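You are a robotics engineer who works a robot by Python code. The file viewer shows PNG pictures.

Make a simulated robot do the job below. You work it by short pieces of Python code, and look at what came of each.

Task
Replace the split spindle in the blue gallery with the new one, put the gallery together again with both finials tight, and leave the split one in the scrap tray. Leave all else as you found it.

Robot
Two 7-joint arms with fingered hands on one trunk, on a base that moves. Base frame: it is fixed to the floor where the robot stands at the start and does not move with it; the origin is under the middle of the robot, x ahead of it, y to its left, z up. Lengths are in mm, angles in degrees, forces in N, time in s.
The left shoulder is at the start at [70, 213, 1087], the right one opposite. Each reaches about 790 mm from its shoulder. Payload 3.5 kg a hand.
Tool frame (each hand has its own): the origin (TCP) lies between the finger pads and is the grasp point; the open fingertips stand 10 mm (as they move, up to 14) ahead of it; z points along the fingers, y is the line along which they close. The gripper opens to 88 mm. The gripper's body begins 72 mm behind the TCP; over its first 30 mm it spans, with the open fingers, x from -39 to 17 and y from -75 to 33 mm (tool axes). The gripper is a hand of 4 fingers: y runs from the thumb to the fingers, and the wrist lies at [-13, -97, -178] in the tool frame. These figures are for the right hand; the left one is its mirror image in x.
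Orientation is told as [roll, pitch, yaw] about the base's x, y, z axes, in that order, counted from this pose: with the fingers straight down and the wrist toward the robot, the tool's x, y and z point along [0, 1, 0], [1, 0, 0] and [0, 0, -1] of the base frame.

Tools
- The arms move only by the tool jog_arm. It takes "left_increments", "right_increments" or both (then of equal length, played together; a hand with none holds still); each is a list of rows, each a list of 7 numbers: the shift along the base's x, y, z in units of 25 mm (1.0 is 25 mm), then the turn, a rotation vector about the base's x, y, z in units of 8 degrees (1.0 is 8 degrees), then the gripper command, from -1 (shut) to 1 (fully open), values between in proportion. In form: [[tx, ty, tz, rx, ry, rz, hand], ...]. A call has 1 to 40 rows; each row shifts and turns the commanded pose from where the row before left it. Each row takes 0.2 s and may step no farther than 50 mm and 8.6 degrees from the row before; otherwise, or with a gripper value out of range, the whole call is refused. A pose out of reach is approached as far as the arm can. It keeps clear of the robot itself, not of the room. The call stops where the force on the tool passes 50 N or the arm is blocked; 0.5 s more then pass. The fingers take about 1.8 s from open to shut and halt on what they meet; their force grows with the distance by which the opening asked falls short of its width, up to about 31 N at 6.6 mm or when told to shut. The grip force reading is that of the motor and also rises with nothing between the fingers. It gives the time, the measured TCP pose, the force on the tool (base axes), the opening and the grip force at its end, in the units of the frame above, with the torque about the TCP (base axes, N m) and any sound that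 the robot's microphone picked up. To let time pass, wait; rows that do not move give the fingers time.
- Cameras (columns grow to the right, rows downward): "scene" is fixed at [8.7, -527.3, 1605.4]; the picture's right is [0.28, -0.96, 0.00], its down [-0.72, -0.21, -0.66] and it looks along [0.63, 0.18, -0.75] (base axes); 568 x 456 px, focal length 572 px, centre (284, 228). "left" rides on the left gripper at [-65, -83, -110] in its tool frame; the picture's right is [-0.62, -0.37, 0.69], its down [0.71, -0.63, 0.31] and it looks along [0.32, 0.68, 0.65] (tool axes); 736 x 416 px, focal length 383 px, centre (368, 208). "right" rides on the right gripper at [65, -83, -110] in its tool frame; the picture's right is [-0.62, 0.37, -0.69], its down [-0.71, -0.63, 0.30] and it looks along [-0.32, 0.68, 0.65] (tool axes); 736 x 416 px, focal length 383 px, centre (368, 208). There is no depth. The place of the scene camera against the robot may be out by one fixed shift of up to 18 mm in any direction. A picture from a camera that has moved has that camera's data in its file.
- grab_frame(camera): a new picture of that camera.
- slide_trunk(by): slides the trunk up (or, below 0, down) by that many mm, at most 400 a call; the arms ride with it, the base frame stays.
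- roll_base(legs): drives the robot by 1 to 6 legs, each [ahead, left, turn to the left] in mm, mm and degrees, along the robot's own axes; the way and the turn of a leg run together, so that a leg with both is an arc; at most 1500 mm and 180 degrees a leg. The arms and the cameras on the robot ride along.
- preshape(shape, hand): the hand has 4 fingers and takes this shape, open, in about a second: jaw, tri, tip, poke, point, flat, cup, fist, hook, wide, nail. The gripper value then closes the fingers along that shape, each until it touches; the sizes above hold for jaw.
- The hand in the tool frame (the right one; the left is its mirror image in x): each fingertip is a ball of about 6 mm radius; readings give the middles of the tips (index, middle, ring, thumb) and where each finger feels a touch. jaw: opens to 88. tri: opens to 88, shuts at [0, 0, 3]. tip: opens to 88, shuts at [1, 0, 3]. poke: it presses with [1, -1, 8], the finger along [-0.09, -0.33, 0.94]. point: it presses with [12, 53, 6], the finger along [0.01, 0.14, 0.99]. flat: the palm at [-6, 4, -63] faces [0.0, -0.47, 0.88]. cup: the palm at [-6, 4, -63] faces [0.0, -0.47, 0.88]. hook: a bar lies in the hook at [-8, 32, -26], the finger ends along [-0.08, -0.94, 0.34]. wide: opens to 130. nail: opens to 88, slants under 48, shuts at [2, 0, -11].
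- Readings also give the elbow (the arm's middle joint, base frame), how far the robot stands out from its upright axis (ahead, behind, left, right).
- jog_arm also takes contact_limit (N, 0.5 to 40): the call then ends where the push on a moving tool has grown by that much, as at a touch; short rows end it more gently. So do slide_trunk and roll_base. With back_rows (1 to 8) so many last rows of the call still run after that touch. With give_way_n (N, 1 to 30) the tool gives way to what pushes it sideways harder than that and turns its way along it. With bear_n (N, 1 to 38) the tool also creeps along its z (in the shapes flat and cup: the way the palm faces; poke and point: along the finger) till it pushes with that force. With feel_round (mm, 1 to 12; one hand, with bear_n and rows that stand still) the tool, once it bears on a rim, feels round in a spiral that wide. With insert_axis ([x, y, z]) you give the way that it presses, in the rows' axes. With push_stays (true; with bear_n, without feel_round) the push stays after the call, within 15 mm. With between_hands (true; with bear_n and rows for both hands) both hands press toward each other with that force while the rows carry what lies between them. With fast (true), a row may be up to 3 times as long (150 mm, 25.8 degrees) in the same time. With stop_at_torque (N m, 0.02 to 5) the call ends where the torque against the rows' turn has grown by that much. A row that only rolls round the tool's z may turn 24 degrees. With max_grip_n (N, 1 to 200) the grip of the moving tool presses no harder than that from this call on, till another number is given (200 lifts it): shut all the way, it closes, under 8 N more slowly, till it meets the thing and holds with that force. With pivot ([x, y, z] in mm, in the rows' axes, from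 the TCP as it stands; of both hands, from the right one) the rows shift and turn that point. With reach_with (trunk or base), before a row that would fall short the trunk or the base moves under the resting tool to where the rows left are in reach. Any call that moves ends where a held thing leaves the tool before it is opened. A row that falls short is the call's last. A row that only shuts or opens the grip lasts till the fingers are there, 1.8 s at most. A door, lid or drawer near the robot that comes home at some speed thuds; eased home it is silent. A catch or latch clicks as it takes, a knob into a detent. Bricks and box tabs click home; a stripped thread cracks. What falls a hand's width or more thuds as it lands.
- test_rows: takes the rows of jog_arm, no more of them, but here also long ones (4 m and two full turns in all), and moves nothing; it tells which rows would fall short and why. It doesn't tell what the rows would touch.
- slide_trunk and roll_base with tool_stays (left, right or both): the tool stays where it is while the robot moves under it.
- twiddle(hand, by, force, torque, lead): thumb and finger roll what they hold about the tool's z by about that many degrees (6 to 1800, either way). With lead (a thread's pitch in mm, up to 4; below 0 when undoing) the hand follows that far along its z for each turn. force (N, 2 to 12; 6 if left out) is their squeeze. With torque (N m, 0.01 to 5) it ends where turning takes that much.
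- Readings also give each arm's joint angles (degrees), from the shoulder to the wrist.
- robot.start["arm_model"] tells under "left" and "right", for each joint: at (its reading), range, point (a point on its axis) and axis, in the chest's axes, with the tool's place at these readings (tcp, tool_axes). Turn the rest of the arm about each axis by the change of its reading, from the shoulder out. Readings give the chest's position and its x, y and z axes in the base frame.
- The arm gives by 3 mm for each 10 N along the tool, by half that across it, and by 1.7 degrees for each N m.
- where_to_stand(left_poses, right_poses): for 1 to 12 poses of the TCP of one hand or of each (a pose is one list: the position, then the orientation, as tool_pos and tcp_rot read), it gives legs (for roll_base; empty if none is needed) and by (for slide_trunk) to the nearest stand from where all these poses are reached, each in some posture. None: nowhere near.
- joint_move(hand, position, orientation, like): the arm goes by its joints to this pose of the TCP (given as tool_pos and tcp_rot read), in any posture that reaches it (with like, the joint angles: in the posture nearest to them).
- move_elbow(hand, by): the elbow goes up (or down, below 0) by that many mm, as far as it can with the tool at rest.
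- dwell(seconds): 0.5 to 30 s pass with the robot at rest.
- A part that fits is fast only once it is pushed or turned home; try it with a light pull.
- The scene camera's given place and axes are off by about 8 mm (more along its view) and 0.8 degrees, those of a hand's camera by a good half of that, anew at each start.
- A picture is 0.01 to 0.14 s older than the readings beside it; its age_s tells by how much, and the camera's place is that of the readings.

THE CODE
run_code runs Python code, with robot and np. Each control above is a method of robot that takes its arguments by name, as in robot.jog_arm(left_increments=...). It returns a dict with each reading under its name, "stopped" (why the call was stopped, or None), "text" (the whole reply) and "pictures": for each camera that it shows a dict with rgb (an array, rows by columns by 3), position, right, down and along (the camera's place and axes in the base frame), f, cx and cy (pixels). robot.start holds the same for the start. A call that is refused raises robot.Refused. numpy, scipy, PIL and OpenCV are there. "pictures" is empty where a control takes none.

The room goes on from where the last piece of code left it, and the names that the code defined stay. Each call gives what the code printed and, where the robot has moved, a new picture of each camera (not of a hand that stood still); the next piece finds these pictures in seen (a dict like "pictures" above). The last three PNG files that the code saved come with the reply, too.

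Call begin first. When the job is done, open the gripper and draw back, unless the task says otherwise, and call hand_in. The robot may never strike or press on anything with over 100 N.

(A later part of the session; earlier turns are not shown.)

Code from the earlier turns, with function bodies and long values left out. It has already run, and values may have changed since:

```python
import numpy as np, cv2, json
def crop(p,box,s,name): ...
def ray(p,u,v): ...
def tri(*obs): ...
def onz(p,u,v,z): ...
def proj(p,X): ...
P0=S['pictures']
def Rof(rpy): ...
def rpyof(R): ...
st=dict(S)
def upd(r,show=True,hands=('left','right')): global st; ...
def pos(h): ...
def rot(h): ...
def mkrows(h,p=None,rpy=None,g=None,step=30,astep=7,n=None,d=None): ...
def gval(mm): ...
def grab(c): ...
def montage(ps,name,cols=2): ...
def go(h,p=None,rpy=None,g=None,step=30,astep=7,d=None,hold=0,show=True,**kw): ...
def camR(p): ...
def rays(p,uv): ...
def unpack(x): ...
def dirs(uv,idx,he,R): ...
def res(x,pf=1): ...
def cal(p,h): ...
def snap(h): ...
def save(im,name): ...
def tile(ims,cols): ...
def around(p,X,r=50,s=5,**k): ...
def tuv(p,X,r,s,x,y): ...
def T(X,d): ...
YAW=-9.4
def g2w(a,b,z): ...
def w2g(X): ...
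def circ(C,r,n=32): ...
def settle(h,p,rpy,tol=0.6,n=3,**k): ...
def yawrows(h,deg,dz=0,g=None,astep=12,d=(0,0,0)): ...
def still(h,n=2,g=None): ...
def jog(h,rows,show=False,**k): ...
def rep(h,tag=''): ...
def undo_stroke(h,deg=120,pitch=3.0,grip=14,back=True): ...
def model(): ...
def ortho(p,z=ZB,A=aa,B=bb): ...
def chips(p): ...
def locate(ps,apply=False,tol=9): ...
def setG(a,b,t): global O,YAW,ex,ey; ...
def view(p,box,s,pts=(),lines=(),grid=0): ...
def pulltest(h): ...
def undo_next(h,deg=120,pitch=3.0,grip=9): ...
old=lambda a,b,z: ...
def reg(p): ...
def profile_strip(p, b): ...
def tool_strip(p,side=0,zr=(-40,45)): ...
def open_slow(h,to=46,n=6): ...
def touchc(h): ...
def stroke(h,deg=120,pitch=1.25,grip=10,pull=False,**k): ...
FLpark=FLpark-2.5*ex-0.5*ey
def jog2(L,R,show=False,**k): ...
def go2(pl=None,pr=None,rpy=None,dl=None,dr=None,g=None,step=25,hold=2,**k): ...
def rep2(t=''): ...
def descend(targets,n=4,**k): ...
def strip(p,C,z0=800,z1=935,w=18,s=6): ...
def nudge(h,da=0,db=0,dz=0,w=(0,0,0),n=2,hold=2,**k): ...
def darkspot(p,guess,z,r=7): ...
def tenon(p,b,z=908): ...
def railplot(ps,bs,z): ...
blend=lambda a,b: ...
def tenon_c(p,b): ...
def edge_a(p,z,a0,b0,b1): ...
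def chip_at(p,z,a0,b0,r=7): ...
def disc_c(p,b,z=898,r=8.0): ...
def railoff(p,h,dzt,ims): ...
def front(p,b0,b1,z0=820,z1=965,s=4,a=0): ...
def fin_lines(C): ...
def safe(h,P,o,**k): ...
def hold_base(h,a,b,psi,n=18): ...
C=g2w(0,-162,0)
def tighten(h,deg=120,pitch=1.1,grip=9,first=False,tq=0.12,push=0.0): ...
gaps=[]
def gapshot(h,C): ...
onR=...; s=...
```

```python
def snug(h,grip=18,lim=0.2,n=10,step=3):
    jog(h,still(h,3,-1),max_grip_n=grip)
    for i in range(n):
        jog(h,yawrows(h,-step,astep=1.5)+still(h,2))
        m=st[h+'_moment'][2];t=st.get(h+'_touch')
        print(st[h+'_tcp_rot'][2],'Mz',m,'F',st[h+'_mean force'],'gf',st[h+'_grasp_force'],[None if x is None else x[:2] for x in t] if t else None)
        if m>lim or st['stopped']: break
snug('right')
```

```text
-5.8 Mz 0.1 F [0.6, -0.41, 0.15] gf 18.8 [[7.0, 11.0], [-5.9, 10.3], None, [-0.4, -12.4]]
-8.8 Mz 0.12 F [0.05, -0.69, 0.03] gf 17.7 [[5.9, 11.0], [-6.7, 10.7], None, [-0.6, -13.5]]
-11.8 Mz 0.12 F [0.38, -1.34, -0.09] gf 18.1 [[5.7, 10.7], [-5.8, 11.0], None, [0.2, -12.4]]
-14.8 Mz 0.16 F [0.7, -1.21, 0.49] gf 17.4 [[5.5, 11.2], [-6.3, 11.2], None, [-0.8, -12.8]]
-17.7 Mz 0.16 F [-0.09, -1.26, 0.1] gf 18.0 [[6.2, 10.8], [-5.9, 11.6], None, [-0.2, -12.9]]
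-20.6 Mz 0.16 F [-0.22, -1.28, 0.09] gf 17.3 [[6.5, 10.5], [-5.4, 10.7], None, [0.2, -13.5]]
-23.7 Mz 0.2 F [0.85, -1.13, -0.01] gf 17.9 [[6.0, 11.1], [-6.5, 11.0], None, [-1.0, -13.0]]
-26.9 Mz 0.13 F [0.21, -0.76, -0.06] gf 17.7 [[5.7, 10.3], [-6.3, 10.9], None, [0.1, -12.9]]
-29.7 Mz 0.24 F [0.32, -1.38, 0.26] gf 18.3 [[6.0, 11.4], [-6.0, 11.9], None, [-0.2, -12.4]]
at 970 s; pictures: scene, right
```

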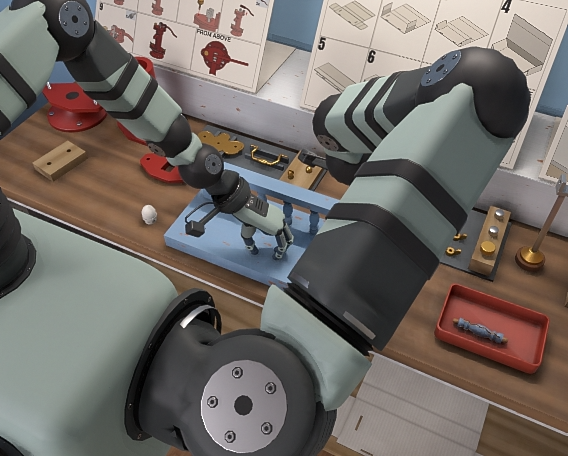

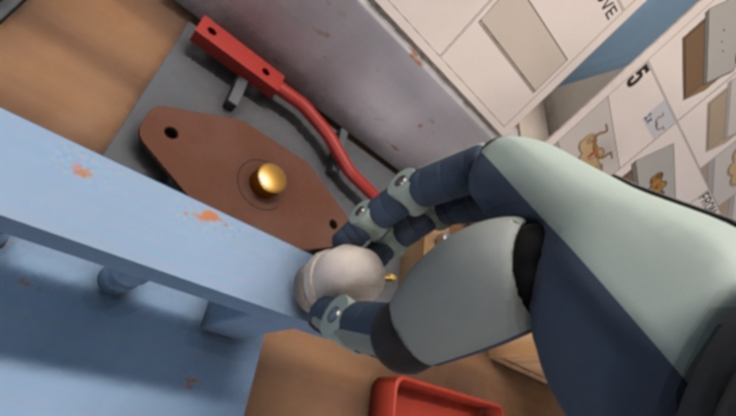

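```python
snug('right',lim=0.27,n=2)
m=[]
for i in range(4): jog('right',still('right',1));m.append(st['right_moment'][2])
print('held torque',np.mean(m))
open_slow('right',to=44);rep('right')
go('right',d=[0,0,60],step=10,hold=2,show=False)
q=snap('left');save(strip(q,C,890,965,22,9),'a.png')
go('left',d=[0,0,20],step=5,show=False)
go('left',g2w(-88,5,990),(0,0,YAW-72),step=15,show=False)
safe('left',FLpark+[0,0,185],(0,0,YAW),g=gval(42))
go('left',FLpark+[0,0,80],(0,0,YAW),hold=2,step=15,show=False)
q1=snap('left')
descend({'left':FLpark+[0,0,22.5]},n=4,contact_limit=2);rep('left')
q2=snap('left')
save(np.hstack([around(q,FLpark+[0,0,20],70,5,lines=fin_lines(FLpark)) for q in (q1,q2)]),'b.png')
```

```text
-32.5 Mz 0.18 F [0.38, -1.76, 0.14] gf 17.8 [[6.2, 12.0], [-6.1, 10.8], None, [-1.3, -13.3]]
-35.5 Mz 0.2 F [0.99, -1.45, 0.03] gf 17.6 [[6.0, 11.2], [-5.6, 11.1], None, [-1.3, -12.9]]
held torque 0.22999999999999998
 right [  -1.6 -161.5  937.4] [0.0, -0.2, -35.9] F [0.4, -0.27, -0.36] M [-0.02, 0.04, 0.04] op 43.0 gf 0.1
left [-85. 251. 987.] [0.0, 0.2, -9.2] [147.7, 19.1, 2.5, 129.8, 9.3, 19.9, -14.2] [417.0, 47.7, 1429.0]
left estimated at [-86.7 252.1 823.4]
 left [-87.1 254.1 822.8] [0.0, 0.1, -9.2] F [0.11, -0.06, -0.43] M [-0.03, -0.02, 0.0] op 40.8 gf 0.0
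at 997 s; pictures: scene, right, left, a.png, b.png
```

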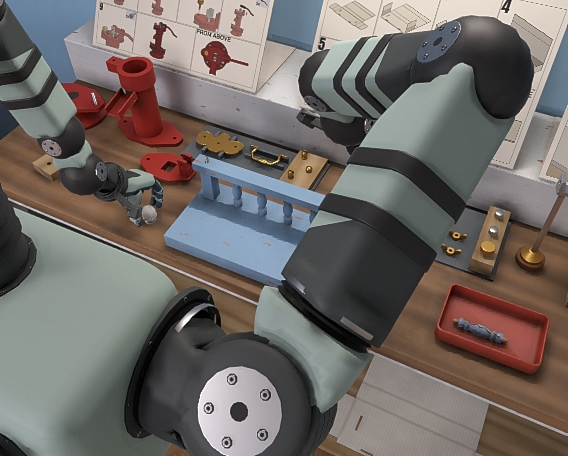

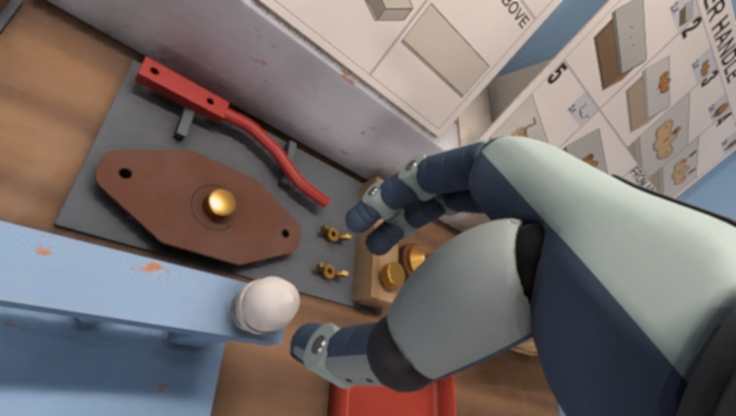

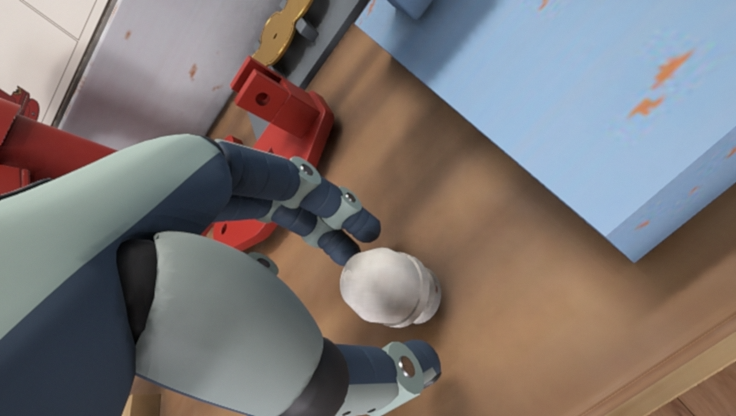

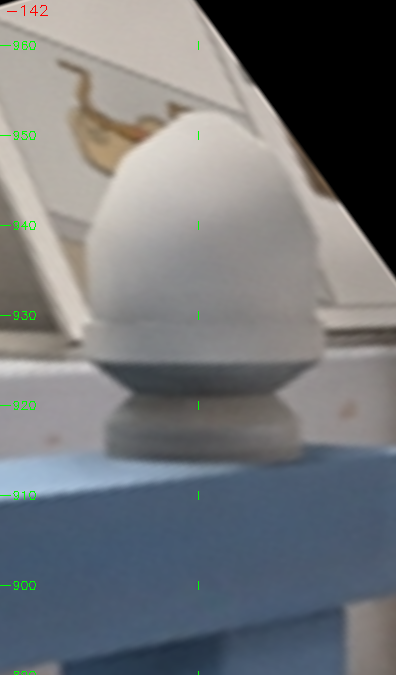

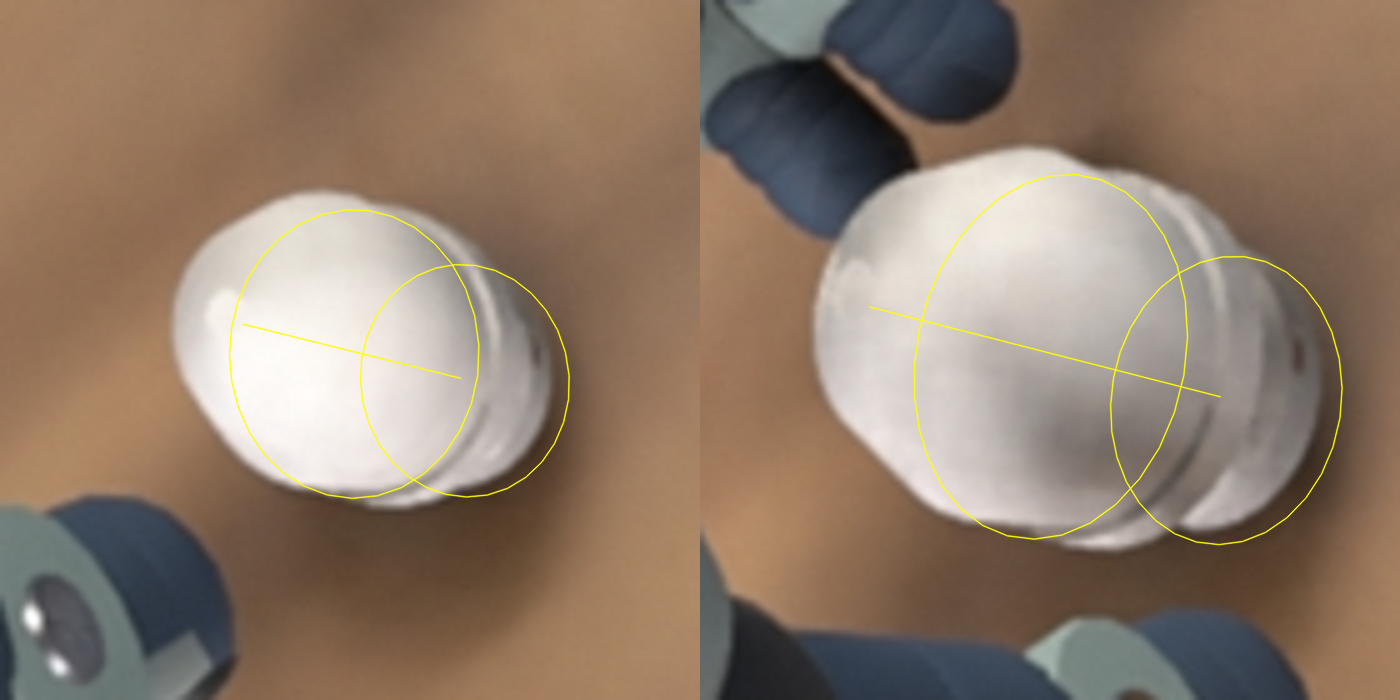

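```python
nudge('left',1.8,0,0,n=1)
q2=snap('left')
jog('left',still('left',4,-1),max_grip_n=7);rep('left','grip');print(st.get('left_touch'),touchc('left'))
go('left',d=[0,0,30],step=6,hold=2,show=False,contact_limit=4);print(st.get('left_touch'))
q3=snap('left')
go('left',d=[0,0,132],step=15,show=False)
save(np.hstack([view(q,(320,225,460,345),5) for q in (q2,q3)]),'a.png')
safe('right',g2w(-40,-130,1010),(0,0,YAW+30))
hold_base('right',-88,-5,72)
```

```text
grip left [-85.5 254.1 824.1] [0.0, 0.2, -9.2] F [-0.02, -0.2, -0.15] M [0.01, -0.03, 0.01] op 19.4 gf 6.6
[[-6.0, 11.7, 3.3], [5.5, 11.9, 2.4], None, [-0.2, -11.9, 1.7]] [-0.122  0.753]
[[-5.9, 11.9, 3.1], [5.8, 10.5, 2.8], None, [0.0, -12.3, 2.1]]
right [ -40. -131. 1008.] [-0.2, 0.4, 20.9] [130.0, 37.0, 41.9, 115.0, 30.8, 5.9, -46.4] [338.3, -634.2, 1349.6]
  !! stopped stopped in row 15 (right hand): the force on the tool changed by as much as was asked; the commanded pose now lies on the row's line, as far along as the tool got
 right [-88.7  -4.7 839.1] [0.3, 0.3, 63.2] F [-0.17, -0.05, 0.17] M [0.01, -0.02, 0.01] op 24.8 gf 0.1
holding right [-87.1  -2.3 836.6] [0.3, -0.3, 63.2] F [-1.35, -1.49, 14.79] M [0.04, 0.01, -0.03] op 20.6 gf 2.0
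at 1022 s; pictures: scene, right, left, a.png
```

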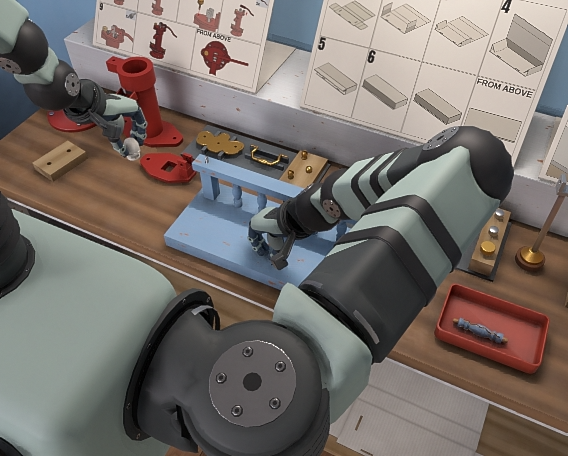

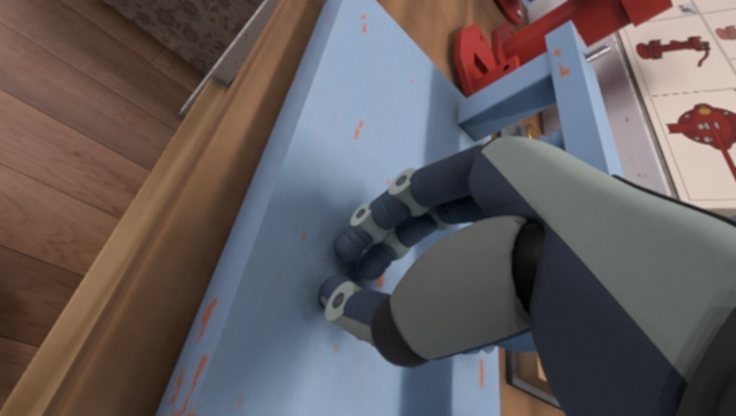

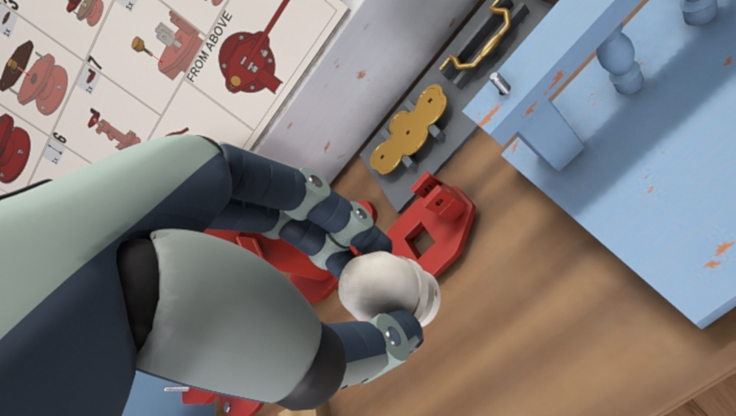

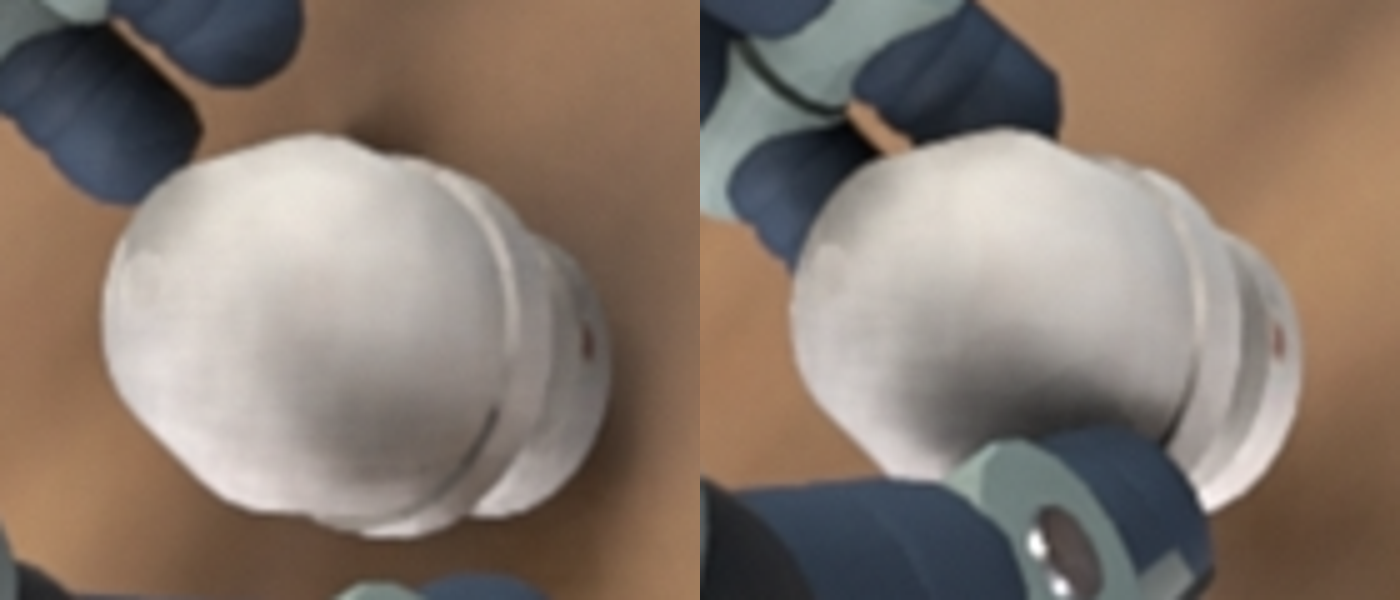

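```python
safe('left',g2w(0,162,985),(0,0,-80))
descend({'left':g2w(0.5,162,960)},n=3,contact_limit=2);rep('left')
pl=snap('left');pr=snap('right');locate(pl);locate(pr)
C=g2w(0,162,0)
save(np.hstack([strip(q,C,890,985,22,9) for q in (pl,pr)]),'a.png')
```

```text
left [  0. 162. 984.] [-0.1, -0.3, -79.8] [126.0, 19.0, 9.6, 86.8, -21.2, -31.6, -69.4] [487.7, 32.0, 1348.4]
left estimated at [  0.5 161.9 960. ]
 left [  0.4 161.7 960.1] [-0.1, -0.3, -79.8] F [0.32, 0.09, -0.03] M [0.01, -0.05, -0.02] op 18.5 gf 6.9
gallery shift a,b,deg [ 1.854  0.296 -0.134] n 6 res 0.03
gallery shift a,b,deg [-0.294 -2.314 -0.328] n 7 res 0.29
at 1028 s; pictures: scene, left, a.png
```

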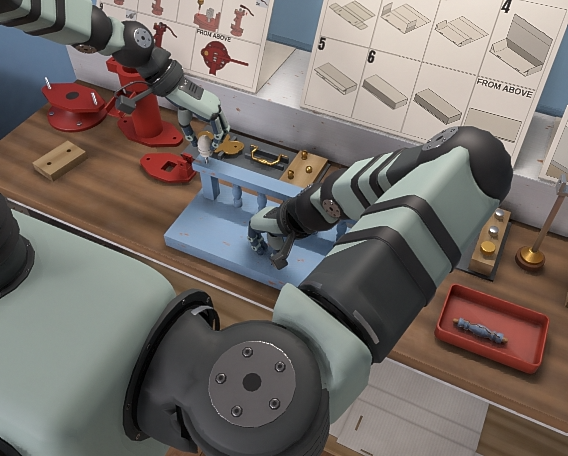

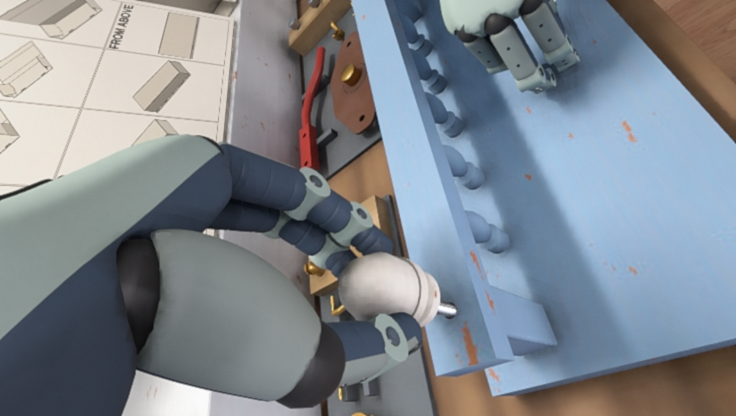

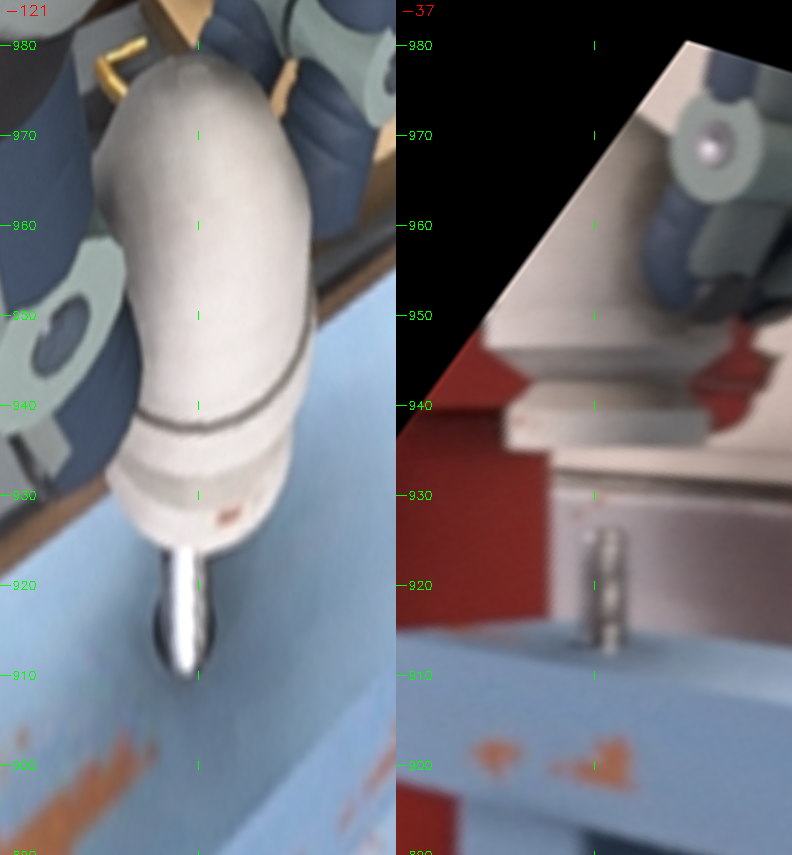

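```python
nudge('left',0.3,1.1,-7,n=4);rep('left')
pl=snap('left');pr=snap('right');ims=[strip(q,C,890,985,22,9) for q in (pl,pr)]
nudge('left',0,0,-12.5,n=18,contact_limit=2)
jog('left',still('left',3));rep('left');print(st.get('left_touch'))
pl=snap('left');pr=snap('right');ims+=[strip(q,C,890,985,22,9) for q in (pl,pr)]
save(np.hstack(ims),'a.png')
```

```text
left [  1.8 163.5 954.1] [-0.1, -0.3, -79.8] F [-0.28, -0.26, -0.05] M [-0.03, -0.01, 0.0] op 19.7 gf 6.9
  !! stopped stopped in row 17 (left hand): the force on the tool changed by as much as was asked; the commanded pose now lies on the row's line, as far along as the tool got
 left [  1.1 162.7 941. ] [-0.1, -0.2, -79.8] F [-0.08, -0.38, -1.97] M [0.01, -0.02, 0.03] op 18.7 gf 7.0
[[-5.2, 11.6, 3.0], [5.8, 11.1, 3.2], None, [0.1, -11.7, 3.5]]
at 1034 s; pictures: scene, left, a.png
```

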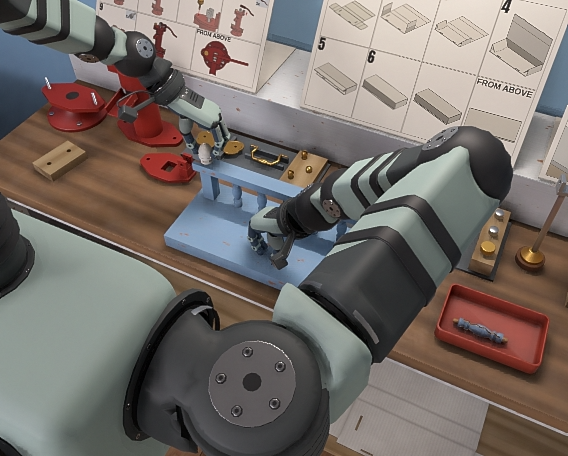

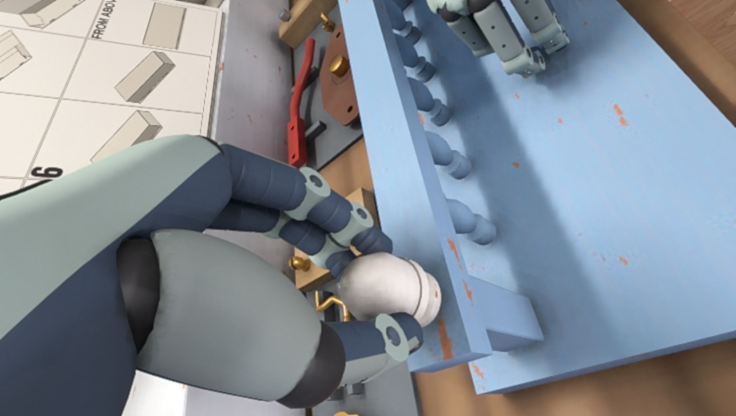

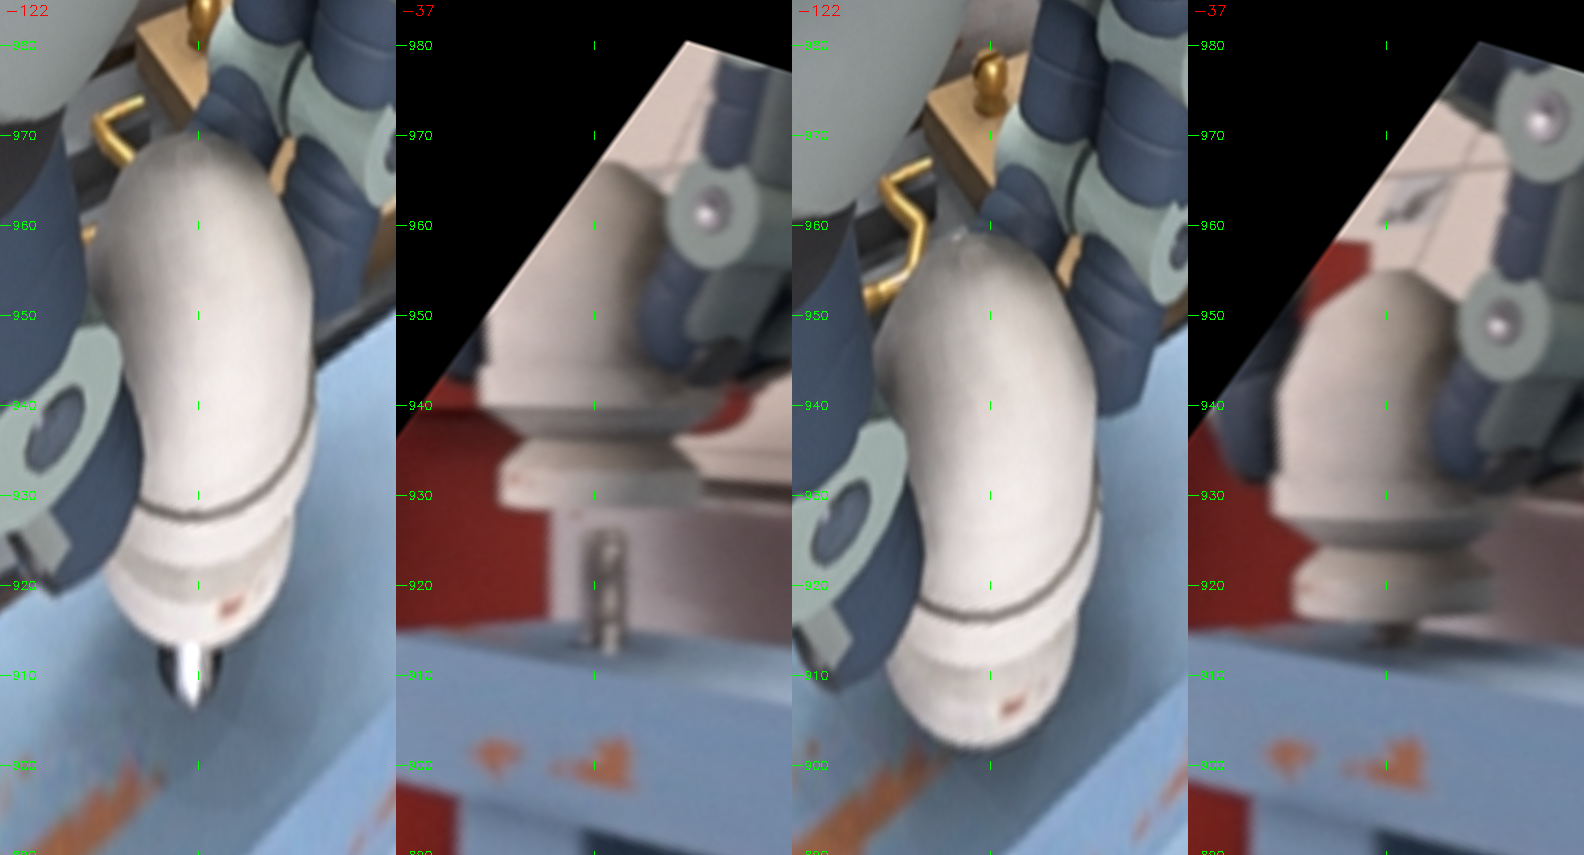

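```python
gaps=[];gapshot('right',C);onL=0
jog('left',still('left',1,gval(40)));nudge('left',-0.4,0,-2,n=1,hold=1)
for i in range(7):
    s=tighten('left',push=0.6 if i==0 else 0);onL+=120;gapshot('right',C)
    if s: break
print(onL);save(tile(gaps,4),'a.png')
```

```text
turned left [  1.1 162.8 938.8] [0.1, -0.4, -80.4] F [-2.18, -3.5, 0.27] M [-0.04, 0.0, 0.05] op 18.6 gf 9.1
    centre at grip [-0.5 -0.1] at end [ 0.9 -0.4]
turned left [  0.4 161.9 940.3] [0.3, -0.6, -80.0] F [-3.0, -1.68, 0.13] M [0.0, 0.02, -0.01] op 16.3 gf 9.0
    centre at grip [ 0.4 -0.4] at end [ 0.8 -1. ]
turned left [  0.1 161.  939.2] [0.1, -0.3, -80.0] F [-2.2, -2.73, 0.31] M [-0.04, 0.03, 0.02] op 16.3 gf 8.7
    centre at grip [-0.5 -0.9] at end [-0.2  0.3]
turned left [  0.2 162.1 937.7] [0.0, -0.5, -79.8] F [-5.07, -1.73, 0.0] M [-0.02, 0.04, 0.0] op 18.6 gf 9.0
    centre at grip [-1.8  1.2] at end [-0.3 -0. ]
turned left [  0.1 162.5 939. ] [0.1, -0.3, -80.1] F [-1.97, -0.63, 0.01] M [-0.02, 0.0, 0.0] op 19.0 gf 8.8
    centre at grip [0.1 0.7] at end [-0.7 -0.5]
turned left [  0.6 161.8 938.7] [0.1, -0.4, -80.4] F [-1.31, -3.15, 0.19] M [0.0, -0.01, 0.05] op 17.5 gf 8.9
    centre at grip [-1.2 -0.1] at end [-0.7 -0.1]
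turned left [  1.8 161.2 938.5] [0.3, -0.5, -80.1] F [-2.37, -3.07, 0.16] M [-0.02, -0.02, -0.01] op 16.8 gf 9.1
    centre at grip [-0.4 -1. ] at end [-0.1  0.8]
840
at 1126 s; pictures: scene, a.png
```

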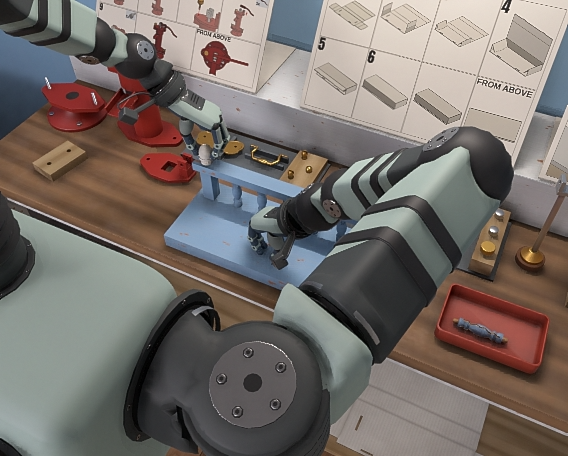

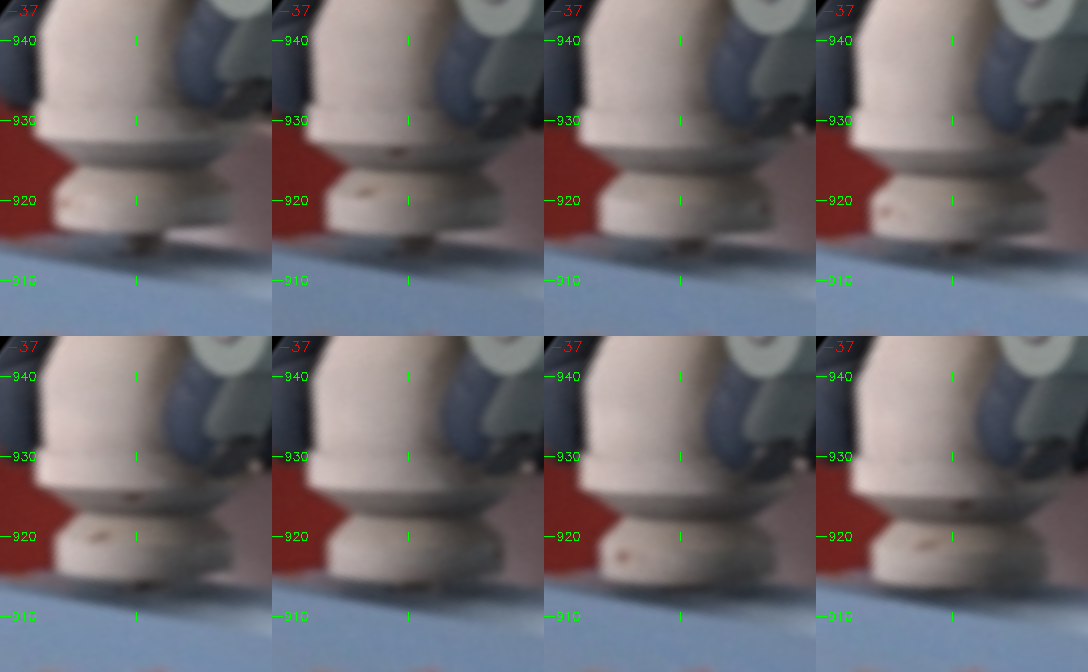

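```python
jog('left',still('left',1,gval(40)));nudge('left',-0.4,-0.6,-2.5,n=1,hold=1)
for i in range(7):
    s=tighten('left',grip=11,tq=0.1);onL+=120;gapshot('right',C)
    if s: break
print(onL,st['left_tcp_rot']);save(tile(gaps[8:],4),'a.png')
```

```text
turned left [  0.9 162.6 937.1] [0.1, -0.1, -80.0] F [-1.59, -1.51, -1.68] M [-0.03, 0.06, -0.01] op 19.5 gf 11.1
    centre at grip [-0.7  1.2] at end [ 0.  -0.8]
turned left [  0.3 161.5 935.8] [0.3, -0.2, -80.5] F [-3.09, -1.79, -0.3] M [0.02, 0.02, 0.01] op 18.7 gf 10.8
    centre at grip [0. 0.] at end [ 0.2 -0.2]
turned left [  1.2 161.7 936.4] [-0.3, -0.3, -79.8] F [0.97, -1.37, 0.17] M [-0.05, 0.0, 0.03] op 18.3 gf 10.9
    centre at grip [-0.3 -0.9] at end [-1.1  0.1]
turned left [  0.5 162.1 936.6] [0.3, -0.3, -80.0] F [-3.11, -1.51, 0.09] M [-0.02, 0.02, 0.03] op 17.7 gf 11.3
    centre at grip [-0.3  0.7] at end [0.3 0.3]
turned left [  1.  163.  936.7] [0.1, -0.3, -80.1] F [-1.19, -0.42, -0.02] M [-0.01, 0.03, -0.01] op 18.8 gf 7.6
    centre at grip [-0.   0.6] at end [-0.4 -0.1]
  !! stopped stopped in row 11 (left hand): the torque grew by the amount asked; the commanded pose is now the measured one
turned left [  1.4 162.4 936.8] [0.0, -0.3, -22.0] F [0.55, 0.43, -0.02] M [0.03, -0.01, 0.08] op 17.2 gf 11.3
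    centre at grip [-0.7  0.1] at end [-1.7 -0.8]
1560 [0.0, -0.3, -22.0]
at 1205 s; pictures: scene, left, a.png
```

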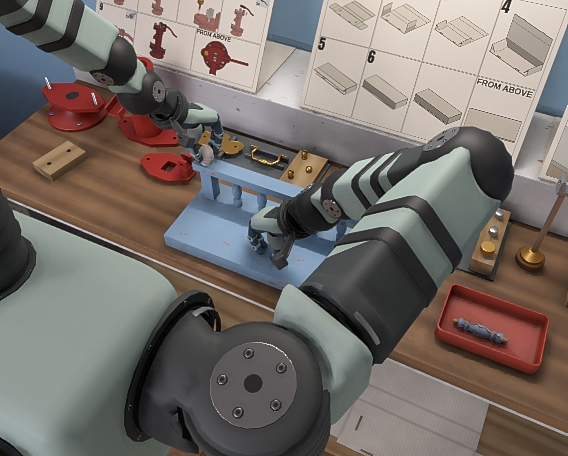

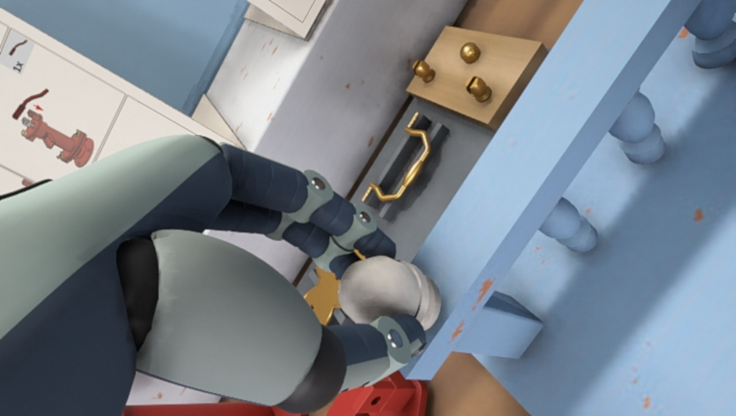

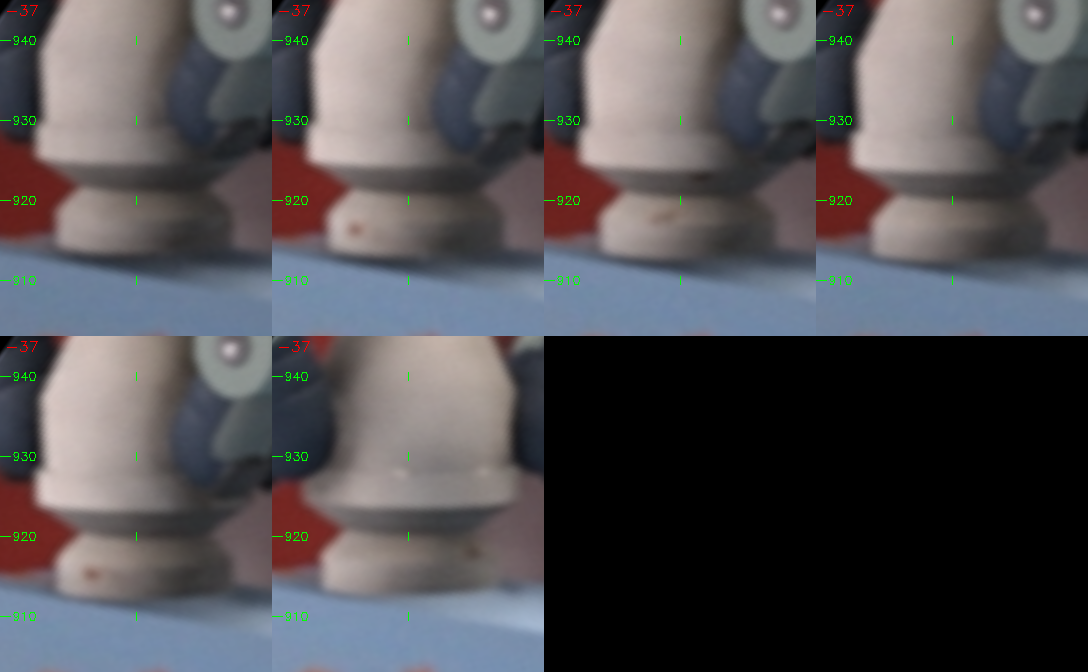

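```python
gaps=[];gapshot('right',C)
snug('left',lim=0.3,n=5);gapshot('right',C)
snug('left',lim=0.26,n=5);gapshot('right',C)
m=[]
for i in range(5): jog('left',still('left',1));m.append(st['left_moment'][2])
print('held torque',np.mean(m));save(tile(gaps,4),'a.png')
```

```text
-25.4 Mz 0.11 F [0.19, -1.96, -0.25] gf 18.0 [[-8.0, 10.3], [4.7, 10.7], None, [-0.5, -14.5]]
-28.2 Mz 0.12 F [0.73, -2.73, -0.21] gf 17.5 [[-7.8, 9.8], [5.0, 10.5], None, [-1.0, -12.5]]
-31.1 Mz 0.11 F [1.86, 0.1, 0.04] gf 17.4 [[-7.8, 10.5], [4.7, 10.2], None, [-1.1, -13.0]]
-34.3 Mz 0.14 F [1.81, 0.59, -0.09] gf 18.5 [[-7.1, 10.5], [5.0, 10.5], None, [-1.6, -13.8]]
-37.3 Mz 0.17 F [1.56, -0.01, 0.44] gf 18.4 [[-7.2, 10.1], [5.3, 9.8], None, [-1.0, -13.8]]
-40.4 Mz 0.15 F [3.67, -1.1, -0.46] gf 18.2 [[-7.5, 9.8], [5.4, 10.4], None, [-2.4, -13.5]]
-43.4 Mz 0.06 F [-0.03, -0.58, 0.25] gf 17.6 [[-7.2, 10.0], [7.2, 9.5], None, [-1.8, -12.5]]
-46.5 Mz 0.13 F [-2.81, -1.6, 0.28] gf 17.7 [[-5.8, 9.6], [7.1, 10.2], None, [-1.1, -12.5]]
-49.3 Mz 0.18 F [-1.08, -2.78, -0.01] gf 18.2 [[-5.7, 9.4], [7.0, 10.1], None, [-0.5, -12.5]]
-52.2 Mz 0.17 F [-1.56, -2.89, -0.08] gf 18.4 [[-6.0, 10.3], [7.2, 10.2], None, [0.0, -13.9]]
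held torque 0.182
at 1217 s; pictures: scene, left, a.png
```

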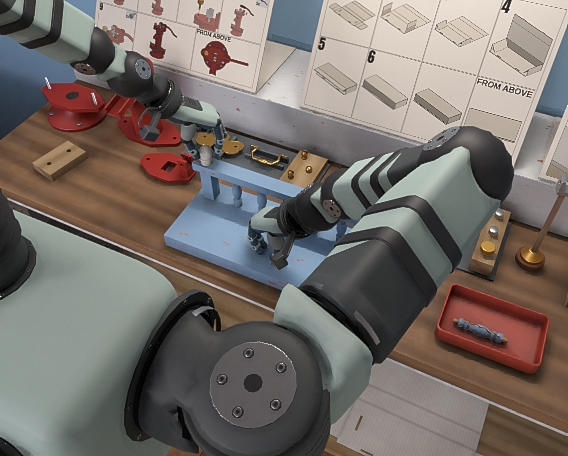

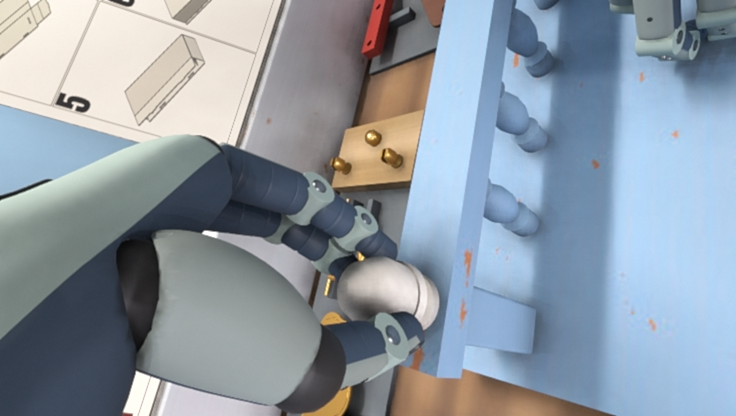

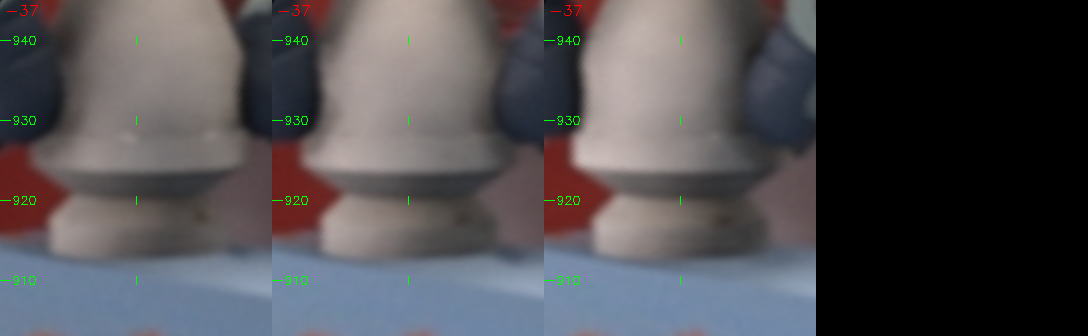

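```python
snug('left',lim=0.27,n=4)
m=[]
for i in range(5): jog('left',still('left',1));m.append(st['left_moment'][2])
print('held torque',np.mean(m))
open_slow('left',to=44);rep('left')
go('left',d=[0,0,70],step=10,hold=2,show=False)
q=snap('right');save(strip(q,C,890,965,22,9),'a.png')
go('right',d=[0,0,20],step=5,show=False)
go('right',g2w(-95,-5,1000),(0,0,YAW+72),step=15,show=False,hold=2);rep2()
```

```text
-55.3 Mz 0.2 F [-2.44, -2.41, 0.28] gf 18.2 [[-5.9, 9.8], [6.1, 11.6], None, [0.7, -12.4]]
-58.0 Mz 0.21 F [-3.29, -3.38, 0.38] gf 17.9 [[-5.2, 10.1], [5.6, 11.0], None, [1.8, -12.4]]
-61.1 Mz 0.25 F [-2.98, -3.27, -0.03] gf 18.1 [[-5.6, 10.7], [5.7, 10.2], None, [1.1, -13.4]]
-64.2 Mz 0.25 F [-2.22, -3.36, -0.39] gf 18.8 [[-4.5, 9.8], [5.8, 11.2], None, [0.9, -12.7]]
held torque 0.242
 left [  0.5 160.3 936.4] [-0.1, -0.1, -64.8] F [-0.32, -0.16, -0.07] M [-0.01, 0.0, 0.05] op 43.2 gf 0.0
 left [   1.9  161.7 1005.9] [-0.3, -0.2, -64.6] F [0.12, 0.23, 0.02] M [-0.01, 0.0, -0.03] op 43.2 gf 0.0
 right [-94.3  -6.8 999.5] [-0.5, -0.1, 63.1] F [0.04, -0.14, -0.3] M [0.01, 0.0, 0.02] op 25.0 gf 0.0
at 1234 s; pictures: scene, right, left, a.png
```

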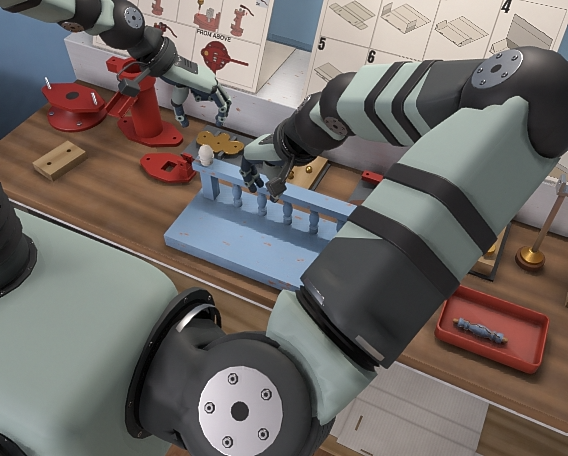

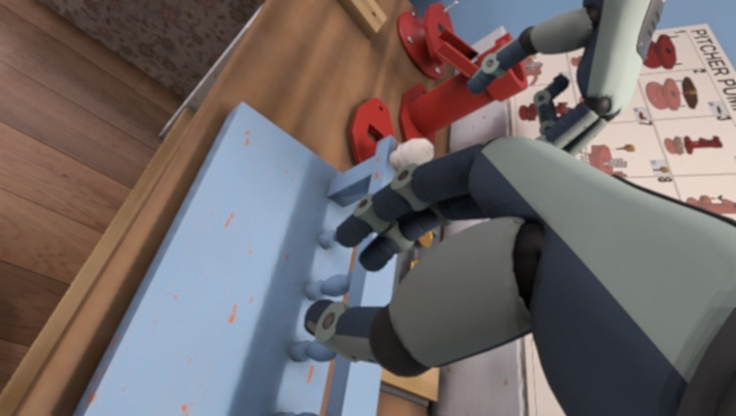

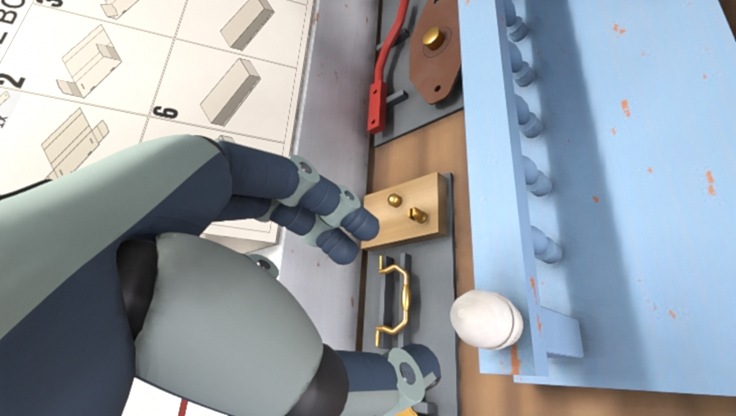

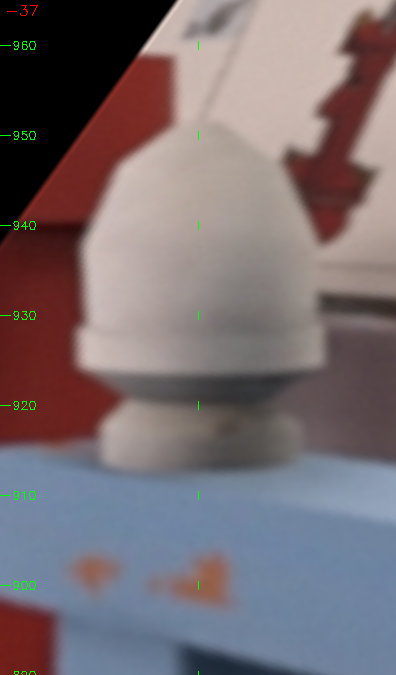

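```python
safe('right',g2w(0,-162,1000),(0,0,15),g=gval(44))
descend({'right':g2w(-0.6,-161.8,936.5)},n=4,contact_limit=2);rep('right')
jog('right',still('right',3,-1),max_grip_n=8);print(touchc('right'))
snug('right',lim=0.19,n=5,step=2)
open_slow('right',to=46);rep('right')
go('right',d=[0,0,80],step=10,hold=2,show=False)
```

```text
right [  -3. -163. 1001.] [0.2, -0.1, 15.0] [127.9, 37.2, 39.8, 107.1, 29.7, 3.9, -46.6] [344.8, -637.0, 1340.2]
right estimated at [  -0.6 -161.8  936.5]
 right [  -0.4 -161.9  936.5] [0.2, -0.1, 15.0] F [0.02, -0.26, -0.12] M [-0.01, 0.01, -0.01] op 42.7 gf 0.0
[-0.131  0.322]
13.1 Mz 0.04 F [-0.69, 1.36, 1.0] gf 18.5 [[6.0, 10.7], [-7.8, 11.3], None, [-0.7, -11.9]]
10.9 Mz 0.09 F [-0.52, 1.19, 0.84] gf 18.5 [[5.9, 10.2], [-6.0, 11.2], None, [-1.2, -11.3]]
9.3 Mz 0.11 F [-0.17, 0.93, 1.93] gf 17.9 [[6.4, 10.0], [-5.3, 12.5], None, [-1.8, -12.0]]
7.5 Mz 0.19 F [-0.72, 1.69, 2.03] gf 18.3 [[7.2, 10.4], [-6.3, 11.6], None, [-0.4, -12.9]]
5.5 Mz 0.27 F [0.38, 0.74, 2.56] gf 18.3 [[7.0, 10.3], [-5.9, 12.1], None, [-0.1, -13.0]]
 right [  -0.8 -160.6  936.8] [0.3, 0.1, 5.0] F [-0.09, 0.21, 0.48] M [0.03, 0.02, 0.01] op 44.9 gf 0.0
at 1257 s; pictures: scene, right
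```

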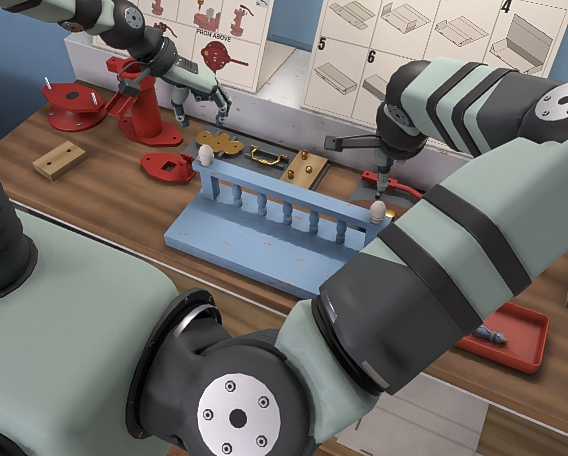

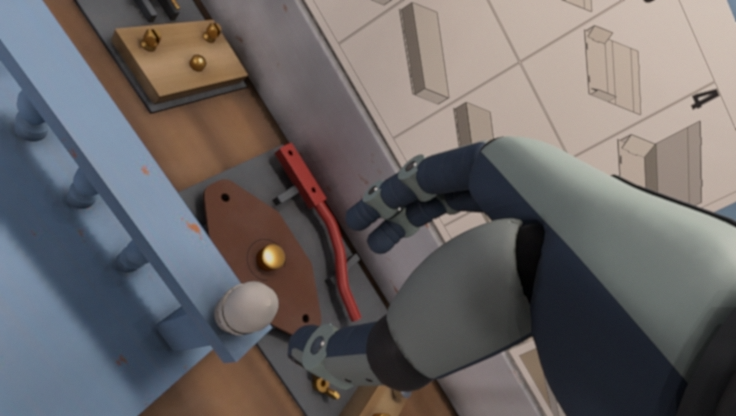

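```python
safe('right',g2w(-70,-230,1050),(0,0,YAW+20),g=1.0)
safe('left',g2w(-70,150,1050),(0,0,YAW-45),g=1.0)
ql=snap('left');locate(ql)
r=robot.roll_base(legs=[[-200,0,0]]);upd(r)
r=robot.roll_base(legs=[[0,330,0]]);upd(r)
s=grab('scene');box=(0,40,568,400)
save(np.vstack([view(P0['scene'],box,2.4),view(s,box,2.4)]),'a.png')
save(view(s,(150,130,420,330),4),'b.png');save(view(ql,(380,0,736,416),3),'c.png')
```

```text
right [ -71. -230. 1049.] [0.2, -0.2, 10.9] [145.9, 55.2, 35.6, 122.8, 41.8, 2.9, -48.1] [248.9, -687.6, 1343.2]
left [ -73.  152. 1049.] [0.1, 0.3, -53.9] [151.2, 20.2, 10.0, 118.9, -5.3, -9.0, -49.0] [401.9, 51.3, 1437.9]
gallery shift a,b,deg [ 0.709  0.806 -0.159] n 12 res 0.08
t 1264.5 stopped: None
  left p [426.5, -123.1, 1051.0] r [0.2, -0.2, -53.9] F [0.3, 0.7, -0.6] M [-0.01, 0.02, -0.02] op 81.4 gf 0.1
  right p [368.6, -500.2, 1050.4] r [0.1, -0.3, 10.9] F [0.5, 0.2, 0.9] M [-0.01, 0.01, 0.0] op 80.5 gf 0.0
t 1266.7 stopped: None
  left p [477.7, 207.9, 1050.2] r [0.0, -0.3, -54.2] F [0.0, -0.1, 0.9] M [-0.02, -0.03, 0.0] op 81.4 gf 0.0
  right p [420.7, -167.8, 1050.2] r [-0.1, -0.2, 10.8] F [0.5, -0.6, 0.0] M [-0.02, 0.01, -0.01] op 80.5 gf 0.1
at 1267 s; pictures: scene, right, left, a.png, b.png, c.png
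```

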